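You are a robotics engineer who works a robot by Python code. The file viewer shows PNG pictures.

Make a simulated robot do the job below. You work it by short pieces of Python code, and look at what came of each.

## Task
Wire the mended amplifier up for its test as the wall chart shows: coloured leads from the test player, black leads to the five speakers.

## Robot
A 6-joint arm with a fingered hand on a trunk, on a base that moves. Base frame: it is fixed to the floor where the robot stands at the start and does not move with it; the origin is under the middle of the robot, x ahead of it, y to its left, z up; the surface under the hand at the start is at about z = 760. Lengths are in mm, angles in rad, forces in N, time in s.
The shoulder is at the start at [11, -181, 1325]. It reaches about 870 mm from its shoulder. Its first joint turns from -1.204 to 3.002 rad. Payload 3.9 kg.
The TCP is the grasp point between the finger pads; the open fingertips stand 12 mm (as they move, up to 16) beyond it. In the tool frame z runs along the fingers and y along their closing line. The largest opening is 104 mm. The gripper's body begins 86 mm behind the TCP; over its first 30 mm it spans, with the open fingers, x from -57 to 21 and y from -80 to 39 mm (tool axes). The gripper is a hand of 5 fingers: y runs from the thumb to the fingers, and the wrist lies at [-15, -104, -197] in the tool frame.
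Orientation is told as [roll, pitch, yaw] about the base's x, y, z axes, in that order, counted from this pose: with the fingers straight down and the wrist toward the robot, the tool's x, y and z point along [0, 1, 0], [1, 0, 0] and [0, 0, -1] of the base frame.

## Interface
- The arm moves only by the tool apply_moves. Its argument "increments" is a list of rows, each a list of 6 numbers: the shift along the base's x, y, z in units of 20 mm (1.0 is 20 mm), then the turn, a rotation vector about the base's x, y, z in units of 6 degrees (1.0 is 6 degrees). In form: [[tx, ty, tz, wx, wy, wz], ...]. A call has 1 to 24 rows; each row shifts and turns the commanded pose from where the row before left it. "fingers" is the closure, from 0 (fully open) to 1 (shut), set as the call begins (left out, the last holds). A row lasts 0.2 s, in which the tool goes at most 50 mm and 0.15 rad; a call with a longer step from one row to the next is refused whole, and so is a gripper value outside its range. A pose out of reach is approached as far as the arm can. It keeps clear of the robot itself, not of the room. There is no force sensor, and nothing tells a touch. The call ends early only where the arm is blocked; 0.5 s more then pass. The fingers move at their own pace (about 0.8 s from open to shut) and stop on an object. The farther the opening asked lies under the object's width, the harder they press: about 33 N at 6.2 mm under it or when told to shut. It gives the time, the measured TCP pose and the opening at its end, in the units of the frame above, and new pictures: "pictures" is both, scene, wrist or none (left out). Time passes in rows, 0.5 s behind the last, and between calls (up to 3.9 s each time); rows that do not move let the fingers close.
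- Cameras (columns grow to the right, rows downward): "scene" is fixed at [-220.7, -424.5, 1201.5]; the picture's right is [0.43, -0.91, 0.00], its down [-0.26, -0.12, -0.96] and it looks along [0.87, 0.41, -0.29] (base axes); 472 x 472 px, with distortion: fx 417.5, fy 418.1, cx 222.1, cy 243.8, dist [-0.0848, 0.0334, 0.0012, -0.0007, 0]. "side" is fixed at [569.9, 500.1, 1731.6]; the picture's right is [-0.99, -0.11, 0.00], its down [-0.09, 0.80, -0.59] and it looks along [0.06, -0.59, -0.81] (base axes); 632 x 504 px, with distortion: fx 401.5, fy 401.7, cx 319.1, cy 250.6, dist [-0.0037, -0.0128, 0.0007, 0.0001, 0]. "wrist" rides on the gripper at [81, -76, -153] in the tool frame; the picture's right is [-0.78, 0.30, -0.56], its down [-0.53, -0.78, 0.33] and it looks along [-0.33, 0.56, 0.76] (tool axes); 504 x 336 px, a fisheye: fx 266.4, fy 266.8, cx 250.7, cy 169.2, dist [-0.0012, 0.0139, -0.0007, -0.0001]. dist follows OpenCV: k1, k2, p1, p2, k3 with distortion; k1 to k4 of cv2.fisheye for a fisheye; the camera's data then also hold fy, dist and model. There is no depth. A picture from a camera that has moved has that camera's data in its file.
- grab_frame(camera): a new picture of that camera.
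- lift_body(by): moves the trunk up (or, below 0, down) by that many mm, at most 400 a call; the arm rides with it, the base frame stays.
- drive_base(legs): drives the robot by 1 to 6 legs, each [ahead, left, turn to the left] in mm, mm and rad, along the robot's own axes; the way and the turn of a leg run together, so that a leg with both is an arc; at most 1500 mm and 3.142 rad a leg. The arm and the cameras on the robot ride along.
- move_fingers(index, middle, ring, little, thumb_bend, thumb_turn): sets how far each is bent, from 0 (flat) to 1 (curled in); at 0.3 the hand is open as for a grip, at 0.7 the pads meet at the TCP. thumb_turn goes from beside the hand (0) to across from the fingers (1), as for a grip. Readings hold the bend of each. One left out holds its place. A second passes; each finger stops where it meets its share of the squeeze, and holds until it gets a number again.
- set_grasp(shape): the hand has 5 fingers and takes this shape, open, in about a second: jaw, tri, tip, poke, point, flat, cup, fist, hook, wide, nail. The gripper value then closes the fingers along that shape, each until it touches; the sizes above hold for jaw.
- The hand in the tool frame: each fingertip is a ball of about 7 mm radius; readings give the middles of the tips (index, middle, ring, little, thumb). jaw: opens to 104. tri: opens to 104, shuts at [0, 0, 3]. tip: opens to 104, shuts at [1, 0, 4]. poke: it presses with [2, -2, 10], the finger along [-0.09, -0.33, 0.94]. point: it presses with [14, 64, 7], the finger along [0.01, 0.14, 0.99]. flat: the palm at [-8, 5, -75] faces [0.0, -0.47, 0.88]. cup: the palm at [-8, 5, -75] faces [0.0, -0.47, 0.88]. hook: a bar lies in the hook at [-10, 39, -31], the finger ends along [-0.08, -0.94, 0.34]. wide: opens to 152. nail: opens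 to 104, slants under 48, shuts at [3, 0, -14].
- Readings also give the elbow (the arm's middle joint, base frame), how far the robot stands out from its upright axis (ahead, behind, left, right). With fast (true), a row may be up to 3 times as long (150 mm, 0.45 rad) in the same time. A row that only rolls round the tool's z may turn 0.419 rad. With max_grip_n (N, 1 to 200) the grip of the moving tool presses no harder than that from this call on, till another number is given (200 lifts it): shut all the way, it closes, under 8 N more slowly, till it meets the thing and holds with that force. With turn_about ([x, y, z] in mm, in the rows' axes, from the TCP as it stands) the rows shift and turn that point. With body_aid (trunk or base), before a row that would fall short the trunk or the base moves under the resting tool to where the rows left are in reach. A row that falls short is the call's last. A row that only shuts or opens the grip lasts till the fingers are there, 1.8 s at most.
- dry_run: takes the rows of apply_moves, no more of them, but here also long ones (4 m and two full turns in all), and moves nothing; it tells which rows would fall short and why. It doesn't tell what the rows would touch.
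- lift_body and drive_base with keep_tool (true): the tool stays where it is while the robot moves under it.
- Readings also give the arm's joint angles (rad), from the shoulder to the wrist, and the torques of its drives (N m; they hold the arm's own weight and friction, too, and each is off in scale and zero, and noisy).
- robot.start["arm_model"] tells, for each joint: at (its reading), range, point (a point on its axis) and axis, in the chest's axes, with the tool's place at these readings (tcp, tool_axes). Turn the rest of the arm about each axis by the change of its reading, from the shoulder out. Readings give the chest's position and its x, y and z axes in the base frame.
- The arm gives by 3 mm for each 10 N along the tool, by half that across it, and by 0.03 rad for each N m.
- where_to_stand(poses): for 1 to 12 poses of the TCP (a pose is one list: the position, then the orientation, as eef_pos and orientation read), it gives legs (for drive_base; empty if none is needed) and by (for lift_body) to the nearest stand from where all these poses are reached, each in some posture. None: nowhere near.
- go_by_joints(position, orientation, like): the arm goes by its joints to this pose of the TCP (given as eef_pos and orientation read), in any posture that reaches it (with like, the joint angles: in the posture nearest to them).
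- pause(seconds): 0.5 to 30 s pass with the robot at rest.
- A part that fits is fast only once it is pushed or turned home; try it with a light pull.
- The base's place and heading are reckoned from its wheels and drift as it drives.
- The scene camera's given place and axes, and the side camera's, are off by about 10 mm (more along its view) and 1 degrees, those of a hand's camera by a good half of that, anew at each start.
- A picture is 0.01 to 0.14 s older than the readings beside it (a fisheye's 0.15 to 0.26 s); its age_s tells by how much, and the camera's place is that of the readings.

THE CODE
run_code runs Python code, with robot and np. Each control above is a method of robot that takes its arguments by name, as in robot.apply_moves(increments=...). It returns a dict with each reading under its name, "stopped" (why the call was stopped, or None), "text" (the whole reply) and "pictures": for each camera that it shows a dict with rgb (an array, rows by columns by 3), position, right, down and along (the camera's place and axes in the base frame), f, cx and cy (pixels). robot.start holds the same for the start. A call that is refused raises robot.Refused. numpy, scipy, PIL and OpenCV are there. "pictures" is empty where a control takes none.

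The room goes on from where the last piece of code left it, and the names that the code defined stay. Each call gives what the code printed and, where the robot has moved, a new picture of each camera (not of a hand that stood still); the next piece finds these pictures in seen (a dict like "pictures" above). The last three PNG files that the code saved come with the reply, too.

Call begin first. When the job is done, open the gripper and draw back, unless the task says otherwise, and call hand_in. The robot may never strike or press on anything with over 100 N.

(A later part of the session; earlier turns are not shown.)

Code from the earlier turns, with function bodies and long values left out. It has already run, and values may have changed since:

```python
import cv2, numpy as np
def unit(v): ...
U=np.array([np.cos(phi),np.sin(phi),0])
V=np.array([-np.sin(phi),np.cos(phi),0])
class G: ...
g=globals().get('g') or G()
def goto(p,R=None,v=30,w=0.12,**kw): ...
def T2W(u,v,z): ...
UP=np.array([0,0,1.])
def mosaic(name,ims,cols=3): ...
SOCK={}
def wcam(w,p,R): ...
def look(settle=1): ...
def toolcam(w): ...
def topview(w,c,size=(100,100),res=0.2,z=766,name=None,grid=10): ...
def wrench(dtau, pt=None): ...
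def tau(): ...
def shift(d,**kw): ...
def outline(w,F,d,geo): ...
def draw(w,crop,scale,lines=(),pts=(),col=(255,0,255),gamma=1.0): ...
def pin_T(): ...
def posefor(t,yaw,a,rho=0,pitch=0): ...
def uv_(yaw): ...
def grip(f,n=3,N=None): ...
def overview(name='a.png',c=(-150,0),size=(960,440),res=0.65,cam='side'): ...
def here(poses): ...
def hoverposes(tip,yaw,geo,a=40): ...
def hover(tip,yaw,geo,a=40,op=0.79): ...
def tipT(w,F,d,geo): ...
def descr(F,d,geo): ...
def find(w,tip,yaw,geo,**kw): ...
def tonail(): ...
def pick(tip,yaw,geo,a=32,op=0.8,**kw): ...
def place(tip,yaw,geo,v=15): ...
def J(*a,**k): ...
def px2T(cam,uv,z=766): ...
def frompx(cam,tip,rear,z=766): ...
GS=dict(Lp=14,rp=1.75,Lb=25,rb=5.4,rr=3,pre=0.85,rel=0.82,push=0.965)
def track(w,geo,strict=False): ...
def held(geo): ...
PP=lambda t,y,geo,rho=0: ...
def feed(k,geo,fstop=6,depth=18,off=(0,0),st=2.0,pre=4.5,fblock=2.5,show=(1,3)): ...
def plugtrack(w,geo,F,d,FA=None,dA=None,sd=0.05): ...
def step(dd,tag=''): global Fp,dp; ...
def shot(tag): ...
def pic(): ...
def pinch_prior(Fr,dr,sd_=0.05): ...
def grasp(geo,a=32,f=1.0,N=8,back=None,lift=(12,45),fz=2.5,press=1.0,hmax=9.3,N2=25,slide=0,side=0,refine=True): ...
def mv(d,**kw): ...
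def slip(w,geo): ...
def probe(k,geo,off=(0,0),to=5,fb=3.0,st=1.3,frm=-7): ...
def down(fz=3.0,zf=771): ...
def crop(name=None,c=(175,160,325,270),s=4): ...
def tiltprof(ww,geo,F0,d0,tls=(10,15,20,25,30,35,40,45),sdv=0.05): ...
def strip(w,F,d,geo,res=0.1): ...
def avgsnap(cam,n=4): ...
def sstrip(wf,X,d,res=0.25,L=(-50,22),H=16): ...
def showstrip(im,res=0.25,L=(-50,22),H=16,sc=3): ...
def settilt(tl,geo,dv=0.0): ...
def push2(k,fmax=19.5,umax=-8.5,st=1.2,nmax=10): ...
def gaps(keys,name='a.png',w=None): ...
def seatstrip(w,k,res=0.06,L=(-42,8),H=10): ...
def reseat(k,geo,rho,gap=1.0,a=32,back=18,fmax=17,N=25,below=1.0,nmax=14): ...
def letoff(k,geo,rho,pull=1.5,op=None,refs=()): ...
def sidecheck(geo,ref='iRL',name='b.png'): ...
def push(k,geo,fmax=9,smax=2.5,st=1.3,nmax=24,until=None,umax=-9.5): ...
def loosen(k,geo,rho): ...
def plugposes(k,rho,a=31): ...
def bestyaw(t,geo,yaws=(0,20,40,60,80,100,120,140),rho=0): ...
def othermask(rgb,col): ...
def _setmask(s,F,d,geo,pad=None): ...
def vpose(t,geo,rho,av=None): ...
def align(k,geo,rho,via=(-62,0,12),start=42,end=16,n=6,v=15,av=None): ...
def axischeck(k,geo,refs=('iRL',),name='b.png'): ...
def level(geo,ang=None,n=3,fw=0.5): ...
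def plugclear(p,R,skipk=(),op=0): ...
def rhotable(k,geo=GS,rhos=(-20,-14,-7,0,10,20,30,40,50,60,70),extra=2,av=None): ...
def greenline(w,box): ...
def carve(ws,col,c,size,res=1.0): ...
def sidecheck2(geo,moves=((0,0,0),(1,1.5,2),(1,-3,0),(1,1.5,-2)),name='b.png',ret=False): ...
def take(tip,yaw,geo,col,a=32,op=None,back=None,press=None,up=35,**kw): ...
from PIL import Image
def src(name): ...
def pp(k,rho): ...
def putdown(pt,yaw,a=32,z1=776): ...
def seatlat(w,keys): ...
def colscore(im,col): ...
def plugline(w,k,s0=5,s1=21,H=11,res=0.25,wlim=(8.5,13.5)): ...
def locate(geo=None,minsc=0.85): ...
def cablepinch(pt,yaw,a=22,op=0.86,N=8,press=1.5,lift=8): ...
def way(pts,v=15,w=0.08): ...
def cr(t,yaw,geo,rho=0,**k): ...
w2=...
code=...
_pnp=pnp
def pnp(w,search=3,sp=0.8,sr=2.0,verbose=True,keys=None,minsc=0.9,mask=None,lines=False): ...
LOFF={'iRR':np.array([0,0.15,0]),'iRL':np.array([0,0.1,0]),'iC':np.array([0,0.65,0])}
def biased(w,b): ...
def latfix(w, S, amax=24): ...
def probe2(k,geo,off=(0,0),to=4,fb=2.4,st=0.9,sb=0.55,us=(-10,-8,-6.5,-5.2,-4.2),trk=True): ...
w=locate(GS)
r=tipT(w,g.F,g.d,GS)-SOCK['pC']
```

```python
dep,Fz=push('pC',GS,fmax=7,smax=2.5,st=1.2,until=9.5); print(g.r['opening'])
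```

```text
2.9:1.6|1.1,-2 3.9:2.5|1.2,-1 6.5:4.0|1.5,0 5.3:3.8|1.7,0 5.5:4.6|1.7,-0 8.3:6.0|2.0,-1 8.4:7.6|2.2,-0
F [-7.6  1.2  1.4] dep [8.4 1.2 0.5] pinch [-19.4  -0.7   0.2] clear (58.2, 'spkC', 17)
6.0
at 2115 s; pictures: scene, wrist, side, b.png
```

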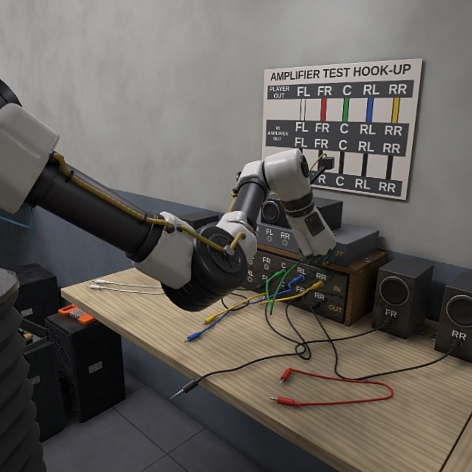

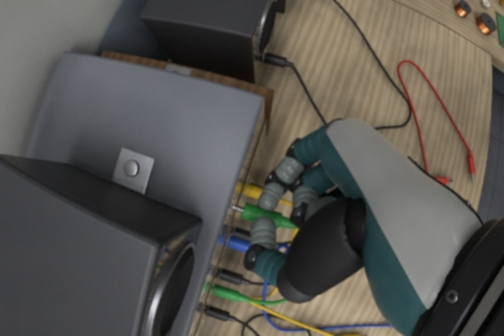

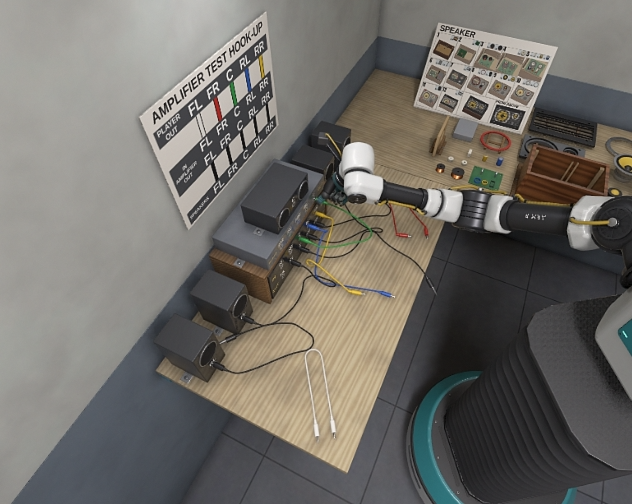

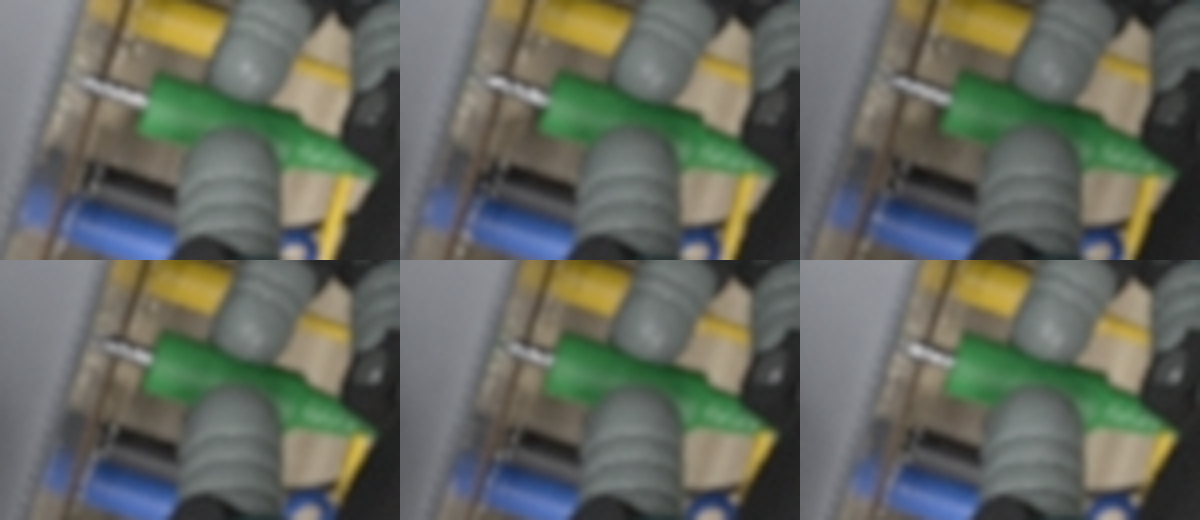

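```python
grip(1.0,3,22); print(g.r['opening'])
dep,Fz=push('pC',GS,fmax=18,smax=6,st=1.2,until=17); print(g.r['opening'])
```

```text
5.4
7.7:9.4|2.1,-0 8.7:11.3|2.5,-1 9.6:12.9|2.9,-0 9.1:12.8|3.4,0 9.8:13.9|4.1,-1 11.2:11.6|4.8,-1 14.1:10.3|4.3,1 14.5:11.3|4.1,1 14.6:13.4|4.1,-4 14.7:15.6|4.2,2 15.0:16.1|4.7,-0 14.7:15.5|6.6,-4
F [-15.5   0.9   2.1] dep [14.7  0.5  2.9] pinch [-8.7 -2.8  1.6] clear (47.9, 'spkC', 17)
5.0
at 2122 s; pictures: scene, wrist, side, b.png
```

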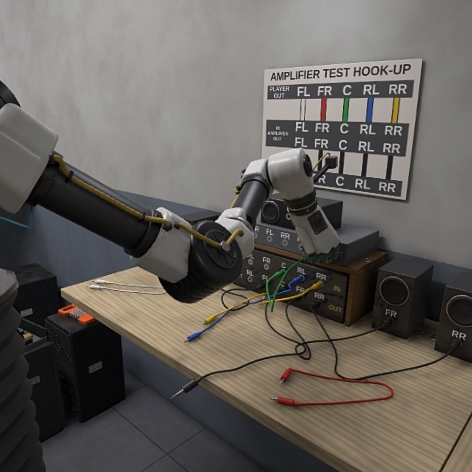

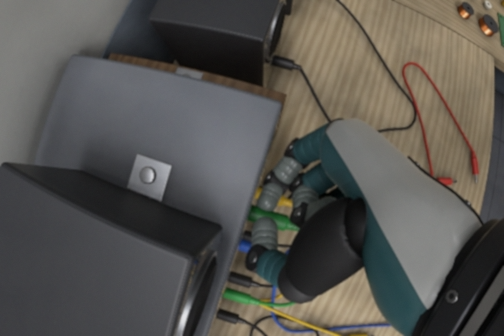

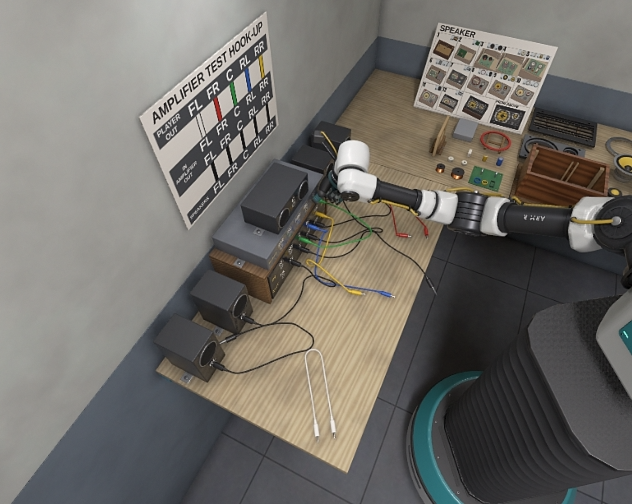

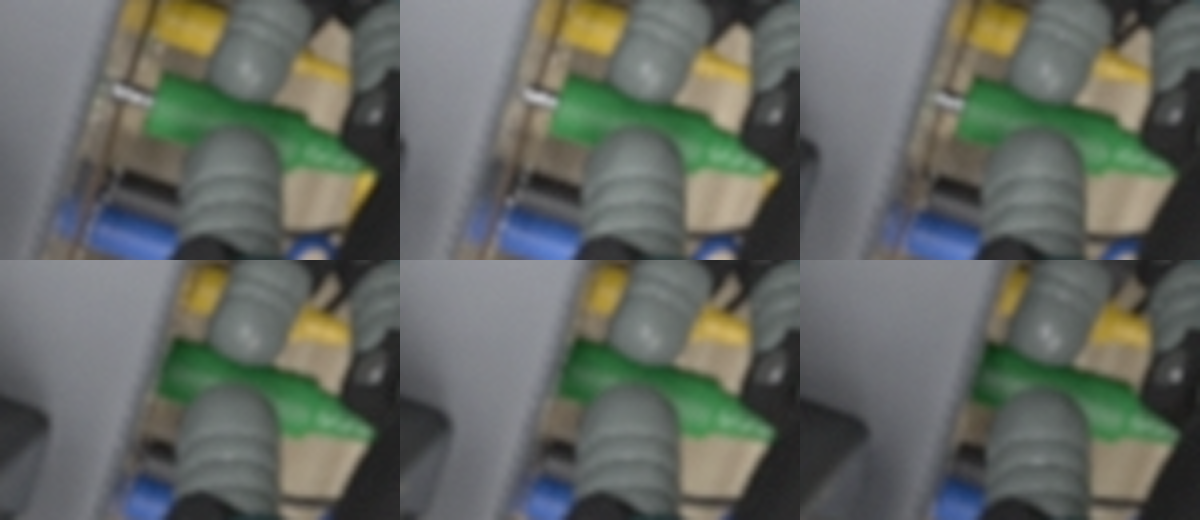

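```python
gp=letoff('pC',GS,31,pull=-1,refs=('iRL',))
```

```text
pull ['-1.9', '0.5'] final gap [-0.3  0.3  0.8] rings 1 cost 1.08
at 2127 s; pictures: scene, wrist, side, a.png
```

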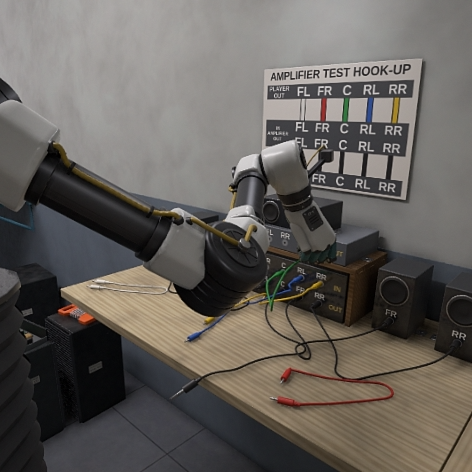

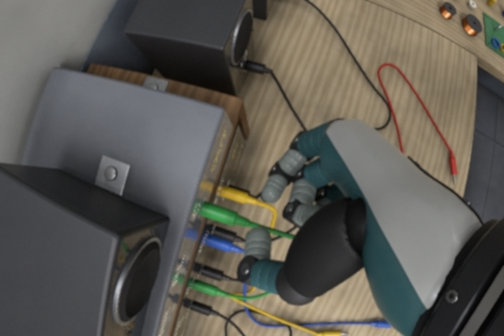

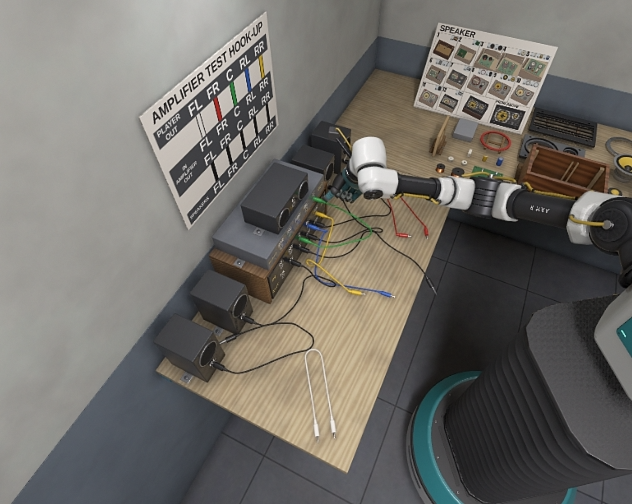

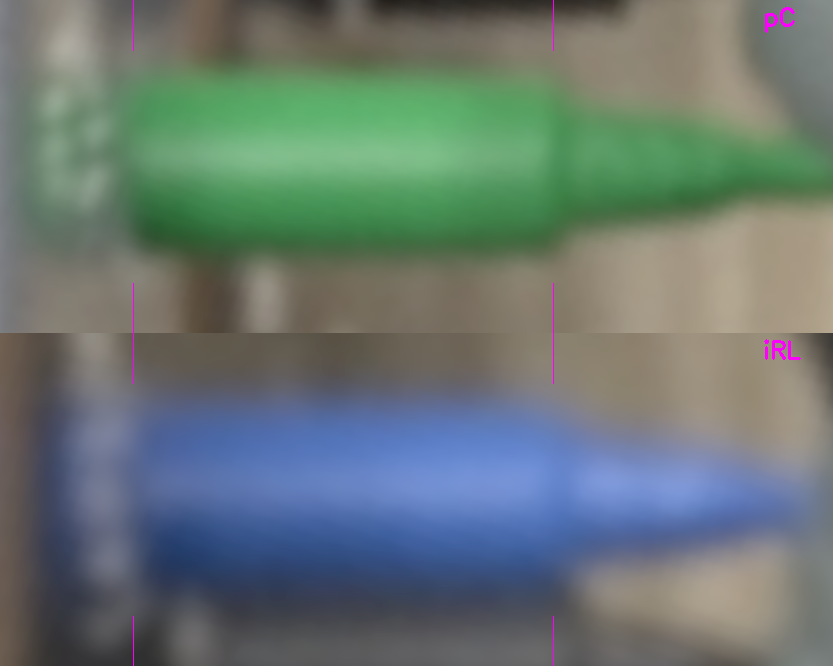

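```python
shift((-40,0,25),n=3)
J(*posefor((-130,-20,950),10,32,0)); 
w=locate(None); print(w['nr'],{k:(None if plugline(w,k) is None else np.round(plugline(w,k)[0],2)) for k in ('pC','iRR','iRL','iC')})
wf=avgsnap('side',4); X=T2W(*SOCK['pC']); im,e2=sstrip(wf,X,U,L=(-45,21.7),H=12); s=im.sum(2,keepdims=True)+1; ch=im/s; ch=np.clip(128+(ch-np.median(ch.reshape(-1,3),0))*900,0,255)
mosaic('b.png',[showstrip(im,L=(-45,21.7)),showstrip(255*(ch/255)**(1/0.75),L=(-45,21.7))],1)
for t,y in [((-305,22),182),((-222,55),190)]: print(here(hoverposes(t,y,GS,32)))
J(*posefor((-220,60,900),120,30,0)); overview('a.png',c=(-190,-20),size=(700,440),res=0.5)
```

```text
8 {'pC': np.float64(-0.21), 'iRR': np.float64(0.39), 'iRL': np.float64(0.3), 'iC': np.float64(0.12)}
[0.24, 0.23, 0.26, 0.28]
[None, 0.01, 0.06, None]
jgoto: no good posture None
Traceback (most recent call last):
  File "code261", line 7, in <module>
    J(*posefor((-220,60,900),120,30,0)); overview('a.png',c=(-190,-20),size=(700,440),res=0.5)
    ~^^^^^^^^^^^^^^^^^^^^^^^^^^^^^^^^^^
RuntimeError: jgoto failed
at 2131 s; pictures: scene, wrist, side, b.png
```

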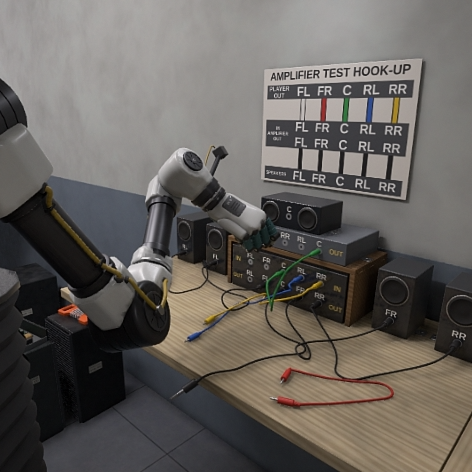

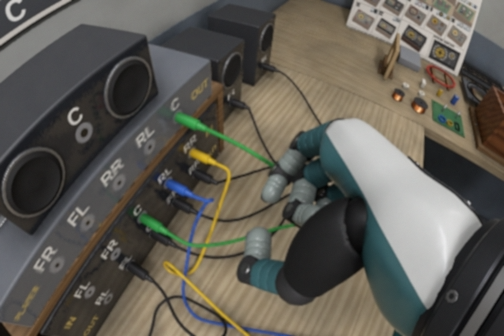

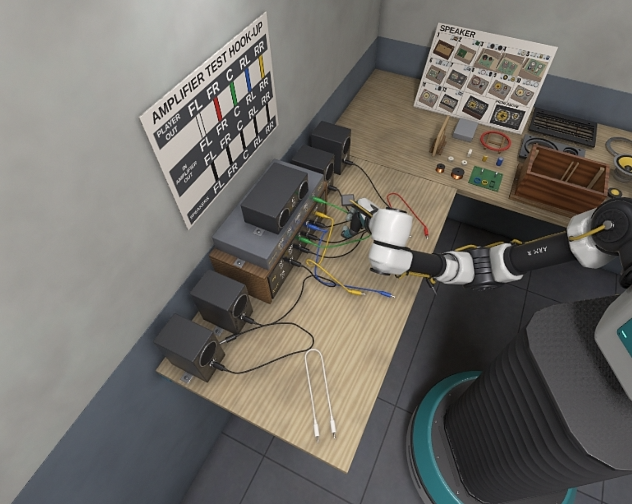

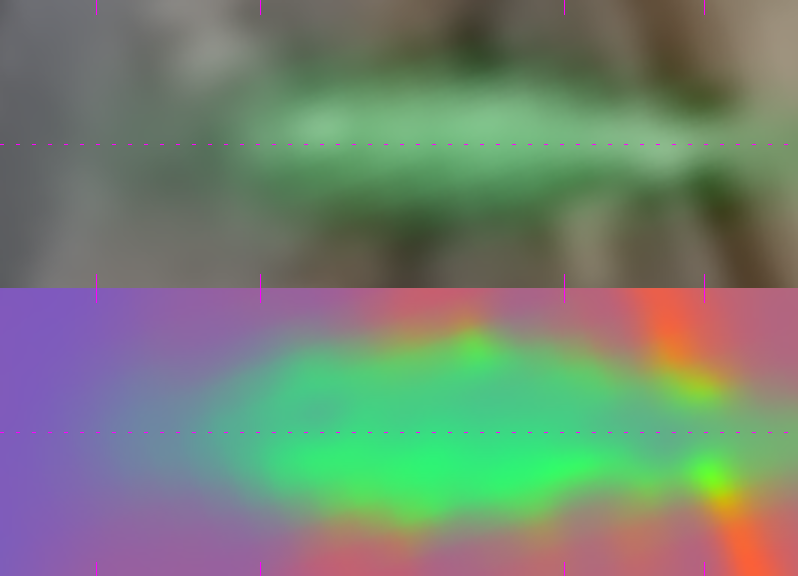

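```python
J(*posefor((-190,10,885),25,30,0)); w1=pnp(look()); 
Image.fromarray(draw(w1,(100,60,300,260),5,gamma=0.85)).save('a.png')
J(*posefor((-190,-30,870),55,25,10)); w2=pnp(look())
Image.fromarray(draw(w2,(100,20,300,260),4,gamma=0.85)).save('b.png')
overview('c.png',c=(-170,20),size=(400,360),res=0.4)
```

```text
pnp ['iFL', 'iFR', 'oRL', 'pFR', 'pFL', 'pRR', 'pRL'] {} rms 0.04 max 0.08 d(uvz) [ 0.24 -0.11 -0.12] rot [-0.5  1.1 -0.6] sd [0.13 0.23 0.21]
jgoto: no good posture None
Traceback (most recent call last):
  File "code262", line 3, in <module>
    J(*posefor((-190,-30,870),55,25,10)); w2=pnp(look())
    ~^^^^^^^^^^^^^^^^^^^^^^^^^^^^^^^^^^^
RuntimeError: jgoto failed
at 2133 s; pictures: scene, wrist, side, a.png
```

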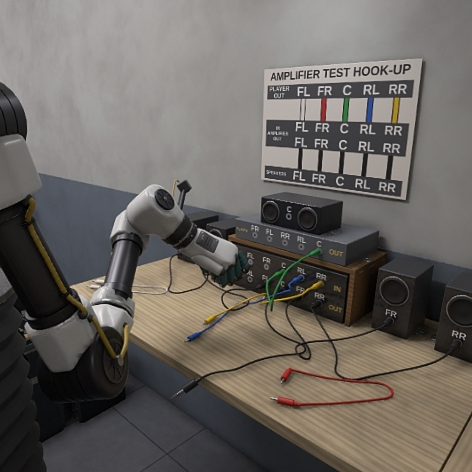

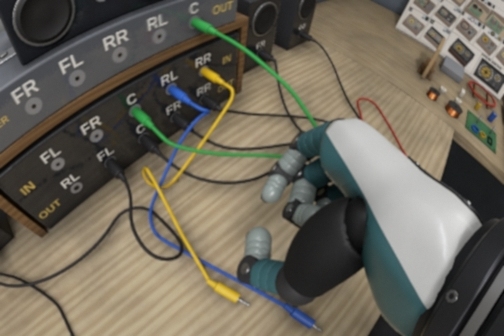

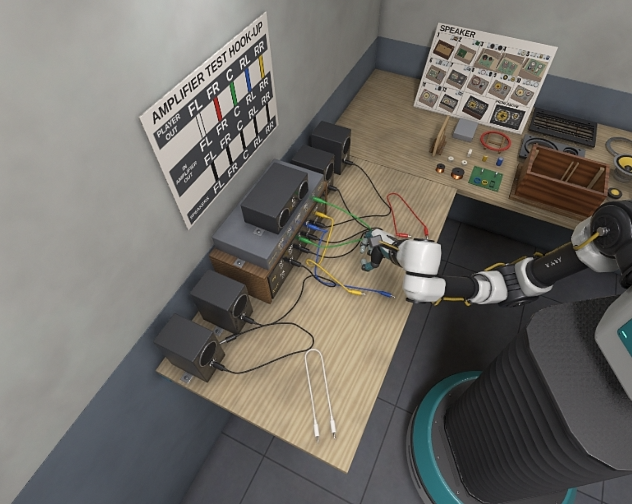

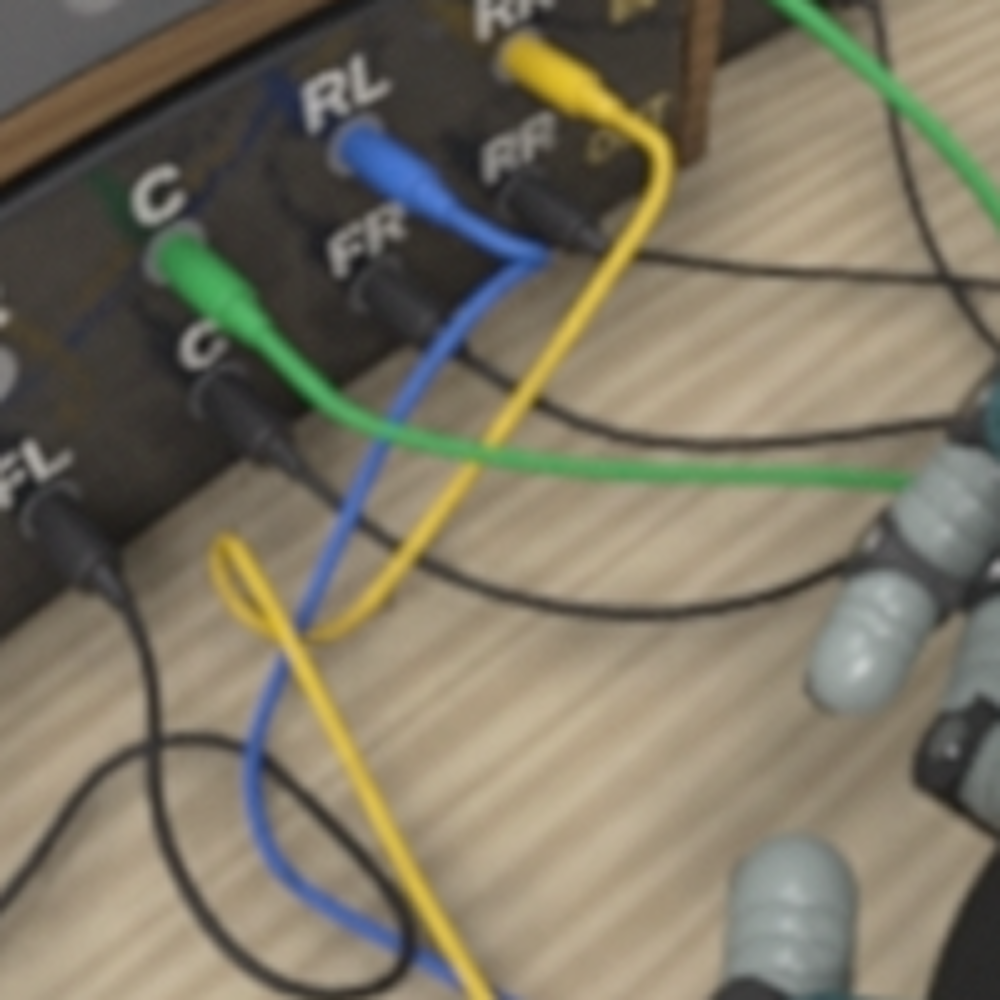

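```python
LOFF['pC']=np.array([0,0.2,0])
for t,y in [((-230,90,870),70),((-240,100,860),110),((-255,70,850),150)]: print(here([posefor(t,y,31)]))
J(*posefor((-220,110,870),70,31)); J(*posefor((-245,100,860),130,31))
g.col='blue'; w=hover((-305,22),182,GS,a=32,op=0.81); t,y=find(w,(-305,22),182,GS,rng_=22); topview(w,(-250,30),(200,200),0.25,name='a.png',grid=20)
```

```text
[0.25]
[0.32]
[0.62]
coarse 0.49 [-300.9   19.1] 186.0 plug tip [-300.7   18.6] yaw 184.6 moved [ 0.2 -0.6] -1.4
at 2143 s; pictures: scene, wrist, side, a.png
```

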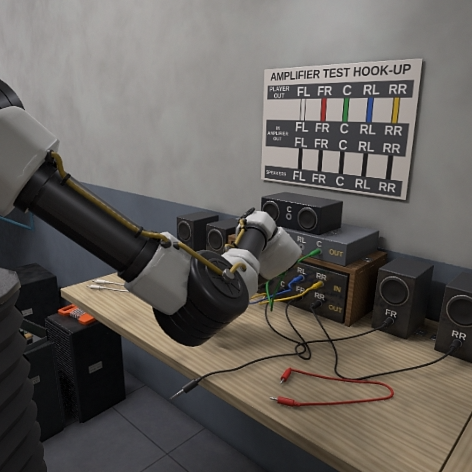

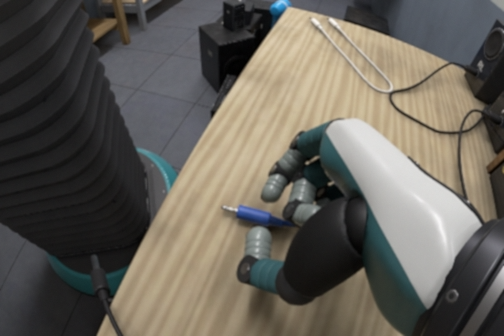

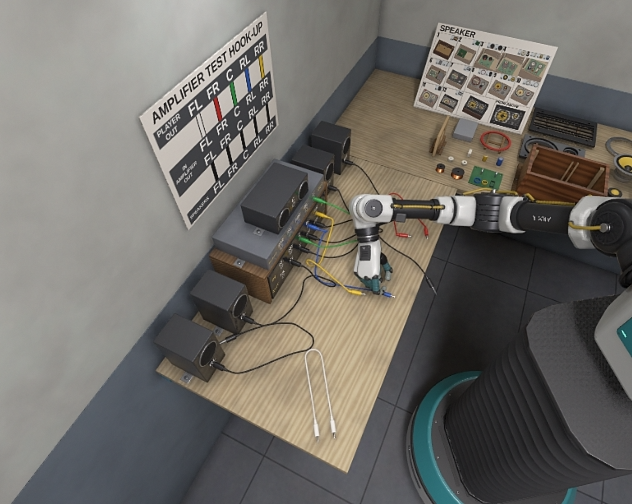

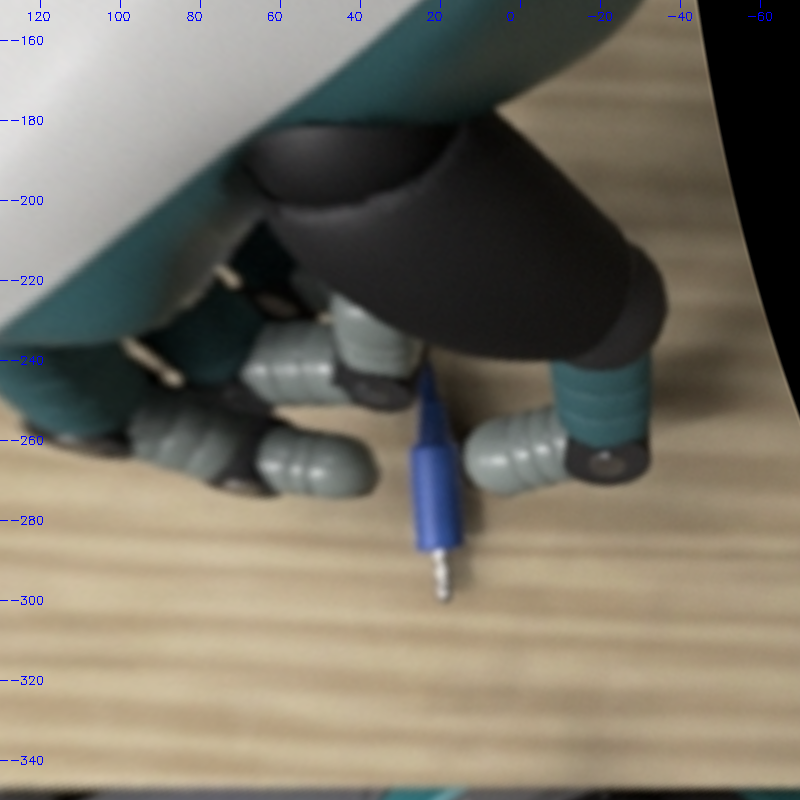

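```python
for a in (14,18,22,26): print(a,here(hoverposes((-222,55),186,GS,a)))
shift((0,0,25),n=2)
g.col='yellow'; ps=hoverposes((-222,55),186,GS,18); J(*posefor((-195,45,815),186,18)); w=look(); t,y=find(w,(-222,55),186,GS,rng_=18); topview(w,(-200,50),(160,160),0.2,name='a.png',grid=20)
```

```text
14 [0.21, 0.25, 0.3, 0.24]
18 [0.14, 0.18, 0.24, 0.17]
22 [0.08, 0.13, 0.18, 0.11]
26 [0.03, 0.08, 0.13, 0.06]
coarse 0.53 [-225.5   44.3] 194.0 plug tip [-223.7   44.3] yaw 192.7 moved [ 1.8 -0.1] -1.3
at 2146 s; pictures: scene, wrist, side, a.png
```

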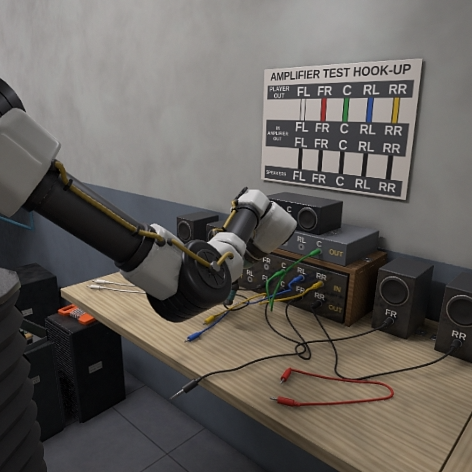

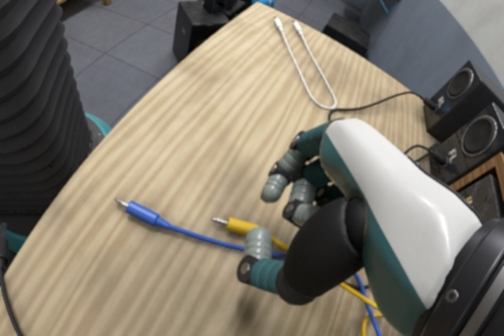

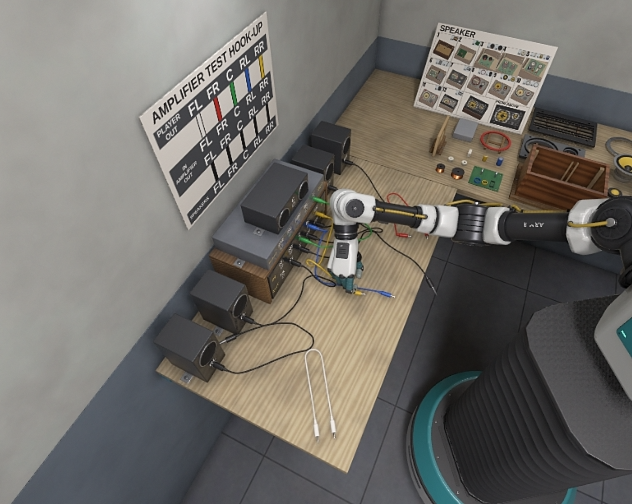

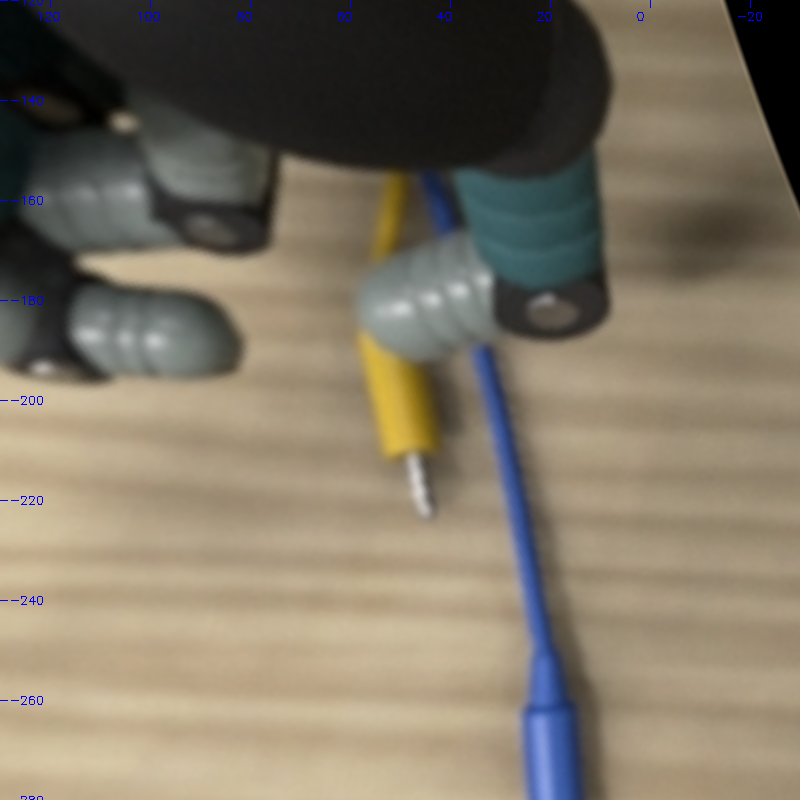

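```python
c=np.array([t[0],t[1],0])-27*uv_(y); print(c)
grip(0.72,3,200); print(g.r['fingertips'][0],g.r['fingertips'][4])
ty=-g.r['fingertips'][4][1]; st=c+(17-ty)*uv_(y+90)
goto(*posefor((st[0],st[1],790),188,18),v=10); goto(*posefor((st[0],st[1],777),188,18),v=6); i0=crop(); h=down(); shift((0,0,2)); i1=crop(); t0=tau()
shift((0,22,0),n=5); i2=crop(); print(wrench(tau()-t0).round(1)); shift((2,28,-2),n=6); i3=crop(); print(wrench(tau()-t0).round(1),pin_T())
mosaic('a.png',[i0,i1,i2,i3],2)
```

```text
[-197.39   50.2     0.  ]
[1.7, 20.6, -13.1] [2.2, -22.2, -14.7]
down at 9.7 [0.4 0.2 3.3]
[ 0.8 -2.   0.3]
[ 0.1 -5.4  4.3] [-195.31  104.66  769.9 ]
at 2158 s; pictures: scene, wrist, side, a.png
```

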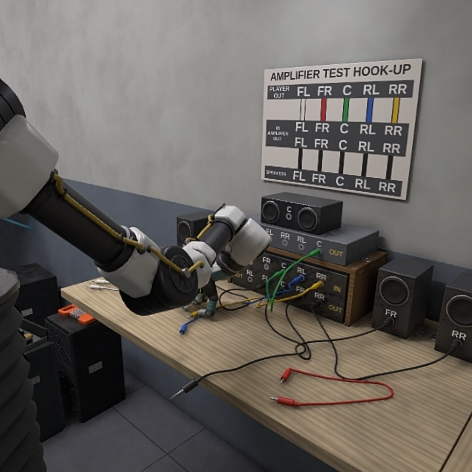

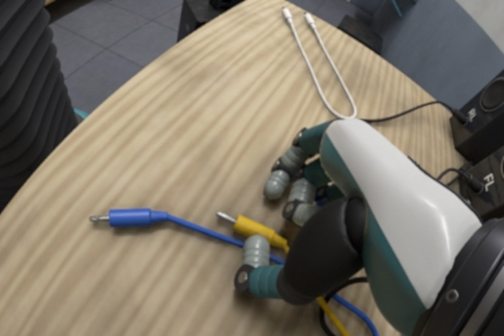

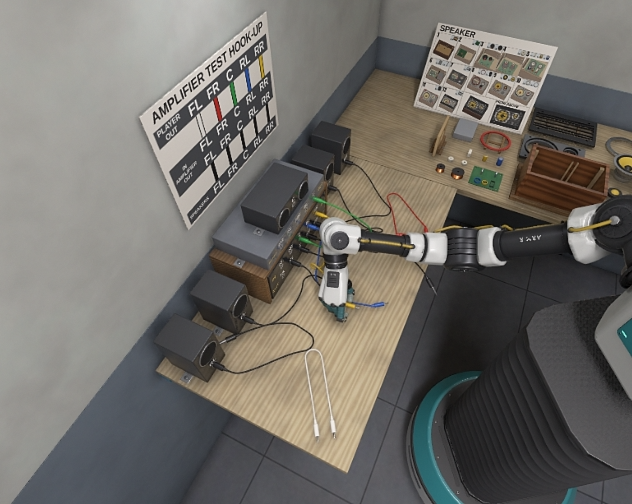

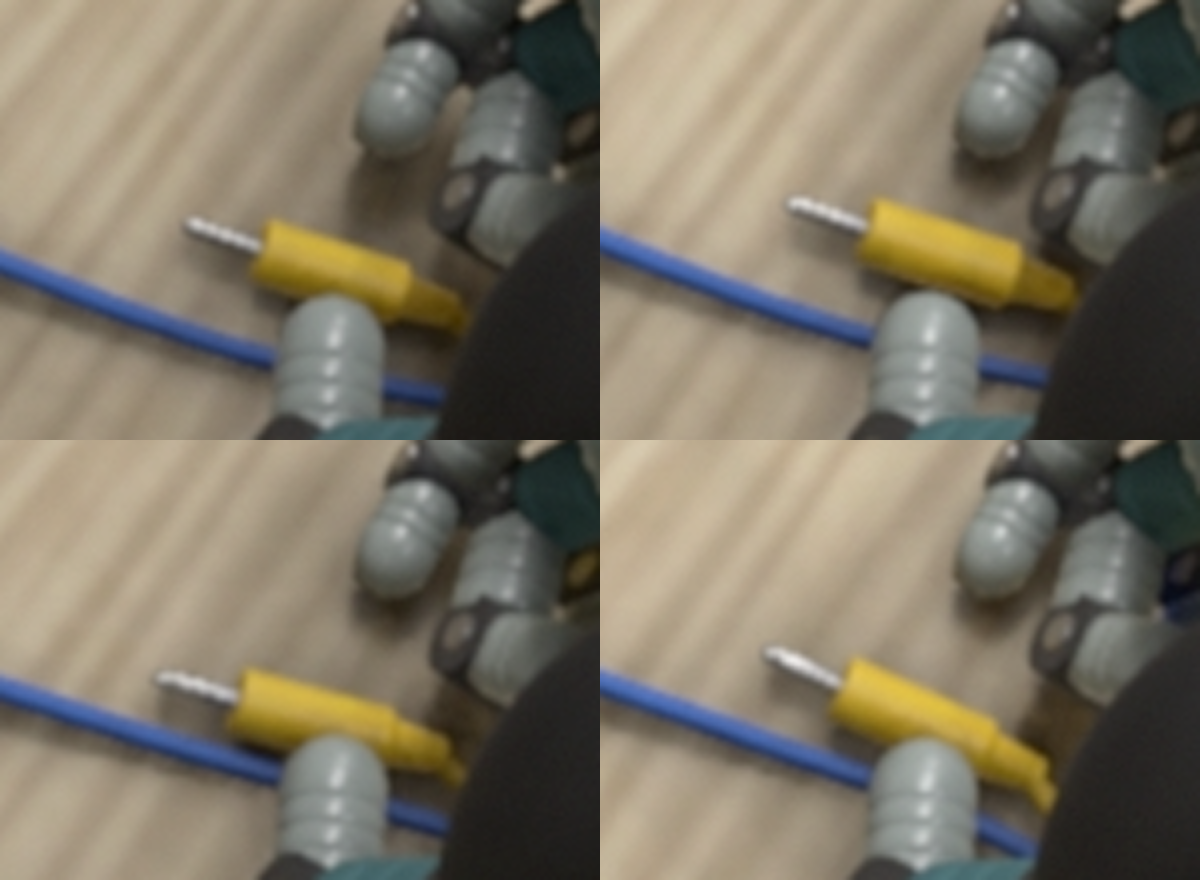

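```python
t0=tau(); grip(0.6,4,200); i0=crop(); print(g.r['fingertips'][0],g.r['fingertips'][4],wrench(tau()-t0).round(1))
shift((0,-17,0),n=5); i1=crop(); print(wrench(tau()-t0).round(1))
shift((0,0,30),n=4); w=look(); mosaic('b.png',[i0,i1],2); topview(w,(-220,80),(200,200),0.25,name='a.png',grid=20)
```

```text
[0.4, 28.7, -14.0] [0.2, -28.9, -15.3] [-1.4  6.4  0.3]
[ 2.1  7.  -0.7]
at 2163 s; pictures: scene, wrist, side, b.png, a.png
```

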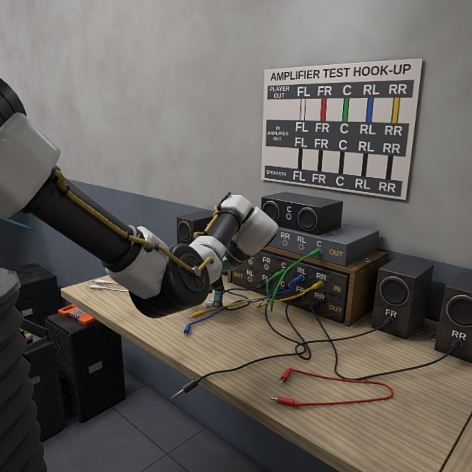

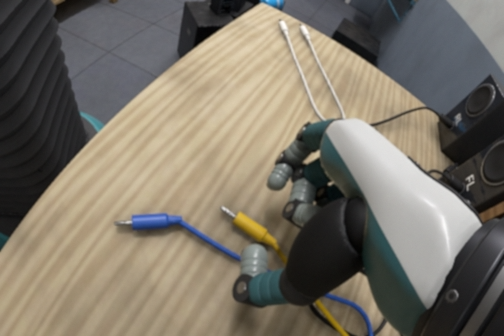

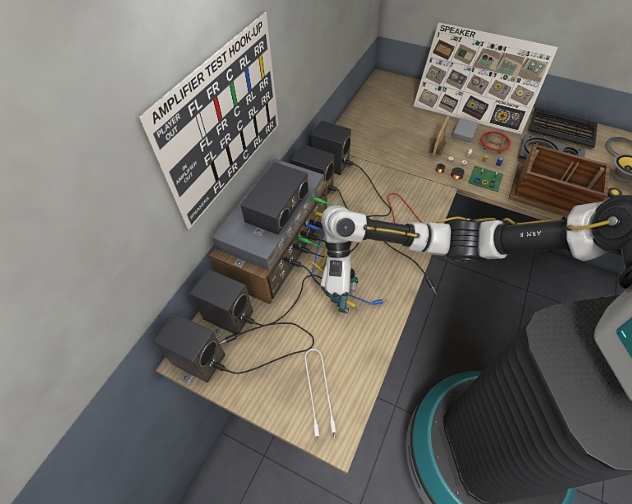

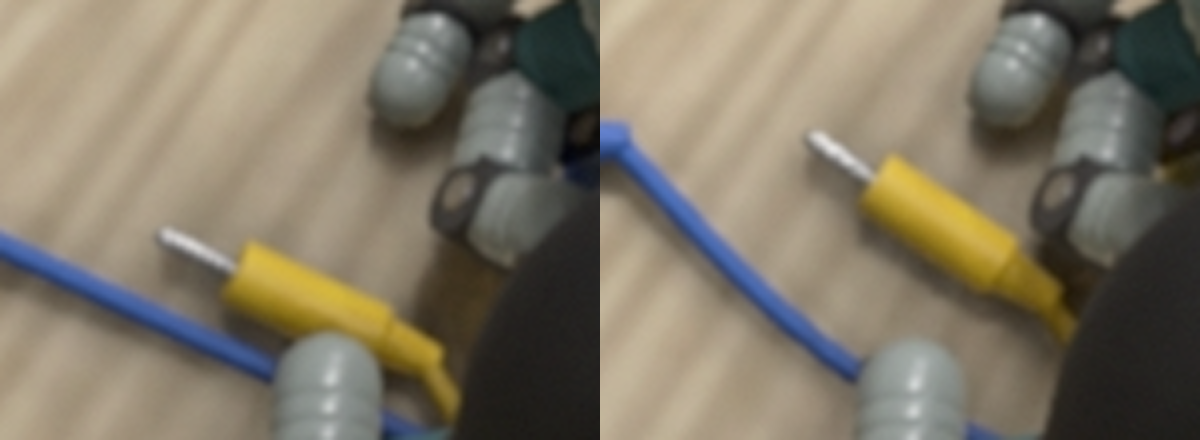

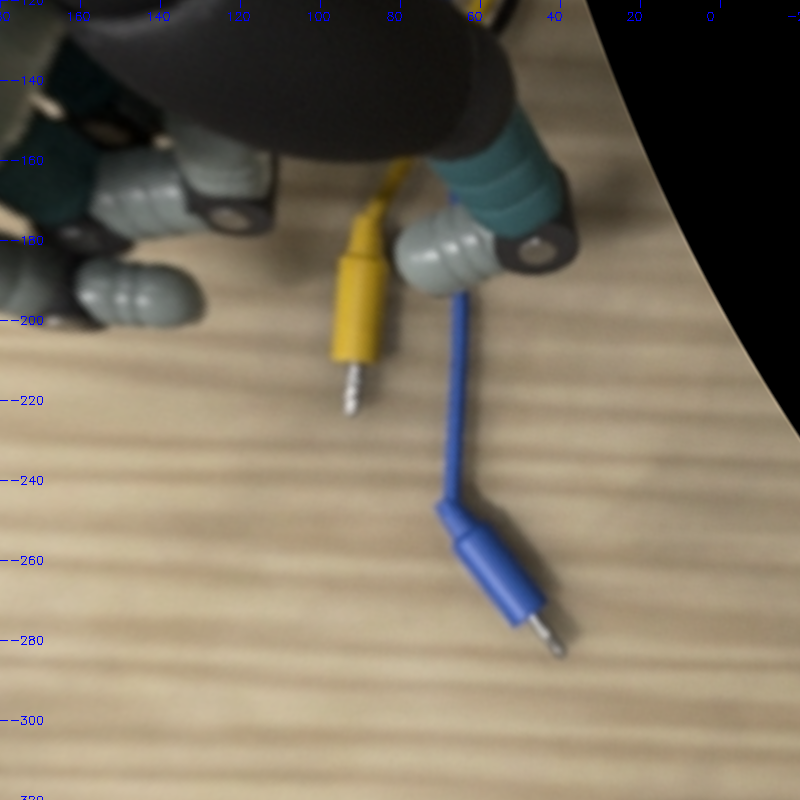

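```python
g.col='blue'; t,y=find(w,(-283,39),217,GS)
for yy in (200,208,217):
    print(yy,[(a,here(hoverposes(t,yy,GS,a))) for a in (8,15)])
print(here([posefor((-272,5,775),190,15)]),here(hoverposes((-300,0),190,GS,31)))
```

```text
coarse 0.51 [-285.5   38.5] 217.0 plug tip [-284.2   38.8] yaw 217.9 moved [1.3 0.3] 0.9
200 [(8, [0.27, 0.28, 0.32, 0.31]), (15, [0.12, 0.14, 0.18, 0.16])]
208 [(8, [0.12, 0.15, 0.19, 0.17]), (15, [-0.02, 0.01, 0.06, 0.02])]
217 [(8, [-0.02, 0.01, 0.06, 0.02]), (15, [None, None, None, None])]
[0.45] [0.08, 0.09, 0.13, 0.13]
at 2163 s; pictures: none, as the robot has not moved
```

```python
def lightpinch(c,yaw,a,op=0.8,press=2.5,lift=6,N=10):
    grip(op,3,200); J(*posefor((c[0],c[1],800),yaw,a),v=12); goto(*posefor((c[0],c[1],784),yaw,a),v=8); goto(*posefor((c[0],c[1],777),yaw,a),v=6)
    i0=crop(); down(); grip(0.86,2,8); shift((0,0,-press)); grip(1.0,5,N); i1=crop(); o=g.r['opening']; shift((0,0,press+lift),n=3); look(1); i2=crop()
    print('opening',o,g.r['opening']); mosaic('a.png',[i0,i1,i2],3); return g.r['opening']>3
c=np.array([t[0],t[1],0])-27*uv_(y)
ok=lightpinch(c,205,10)
```

```text
down at 14.7 [ 0.6 -1.8  6.9]
opening 4.0 4.0
at 2177 s; pictures: scene, wrist, side, a.png
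```

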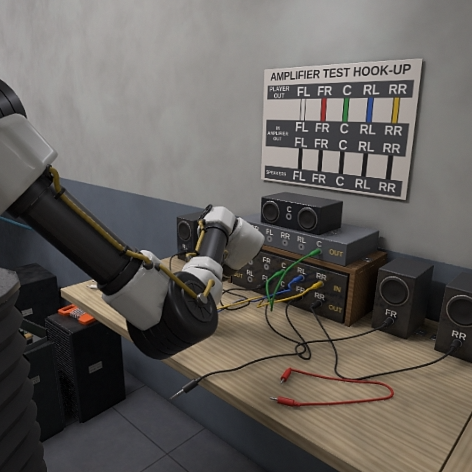

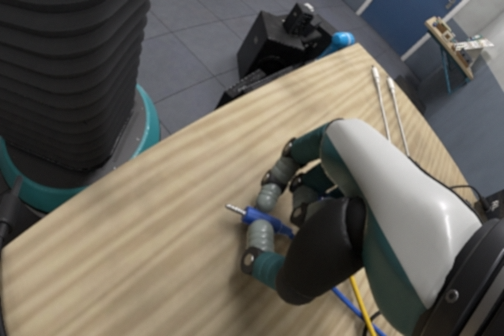

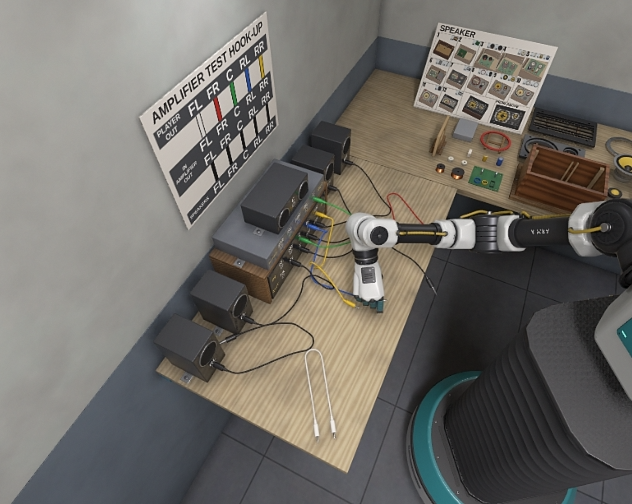

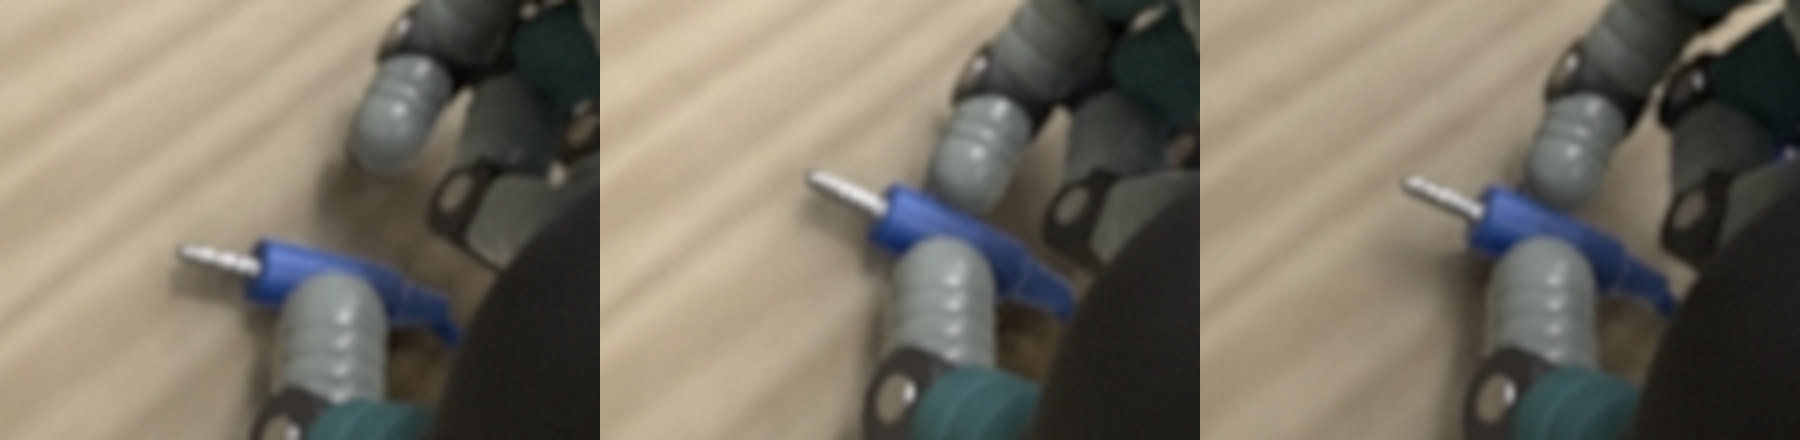

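```python
print(pin_T()); goto(*posefor((-272,8,772),188,10),v=6,w=0.05); i0=crop(); print(g.r['opening'])
down(); grip(0.9,2,8); grip(0.8,4,200); shift((0,0,28),n=3)
J(*posefor((-200,70,810),178,20)); w=look(); topview(w,(-220,60),(220,200),0.25,name='a.png',grid=20); Image.fromarray(i0).save('b.png')
g.col='yellow'; t,y=find(w,(-223,92),175,GS,rng_=20)
```

```text
[-262.13   54.63  779.92]
4.0
down at 11.5 [-0.6 -0.9  6.3]
coarse 0.45 [-235.8   72.3] 159.0 plug tip [-229.8   68.5] yaw 163.5 moved [ 5.9 -3.7] 4.5
at 2191 s; pictures: scene, wrist, side, a.png, b.png
```

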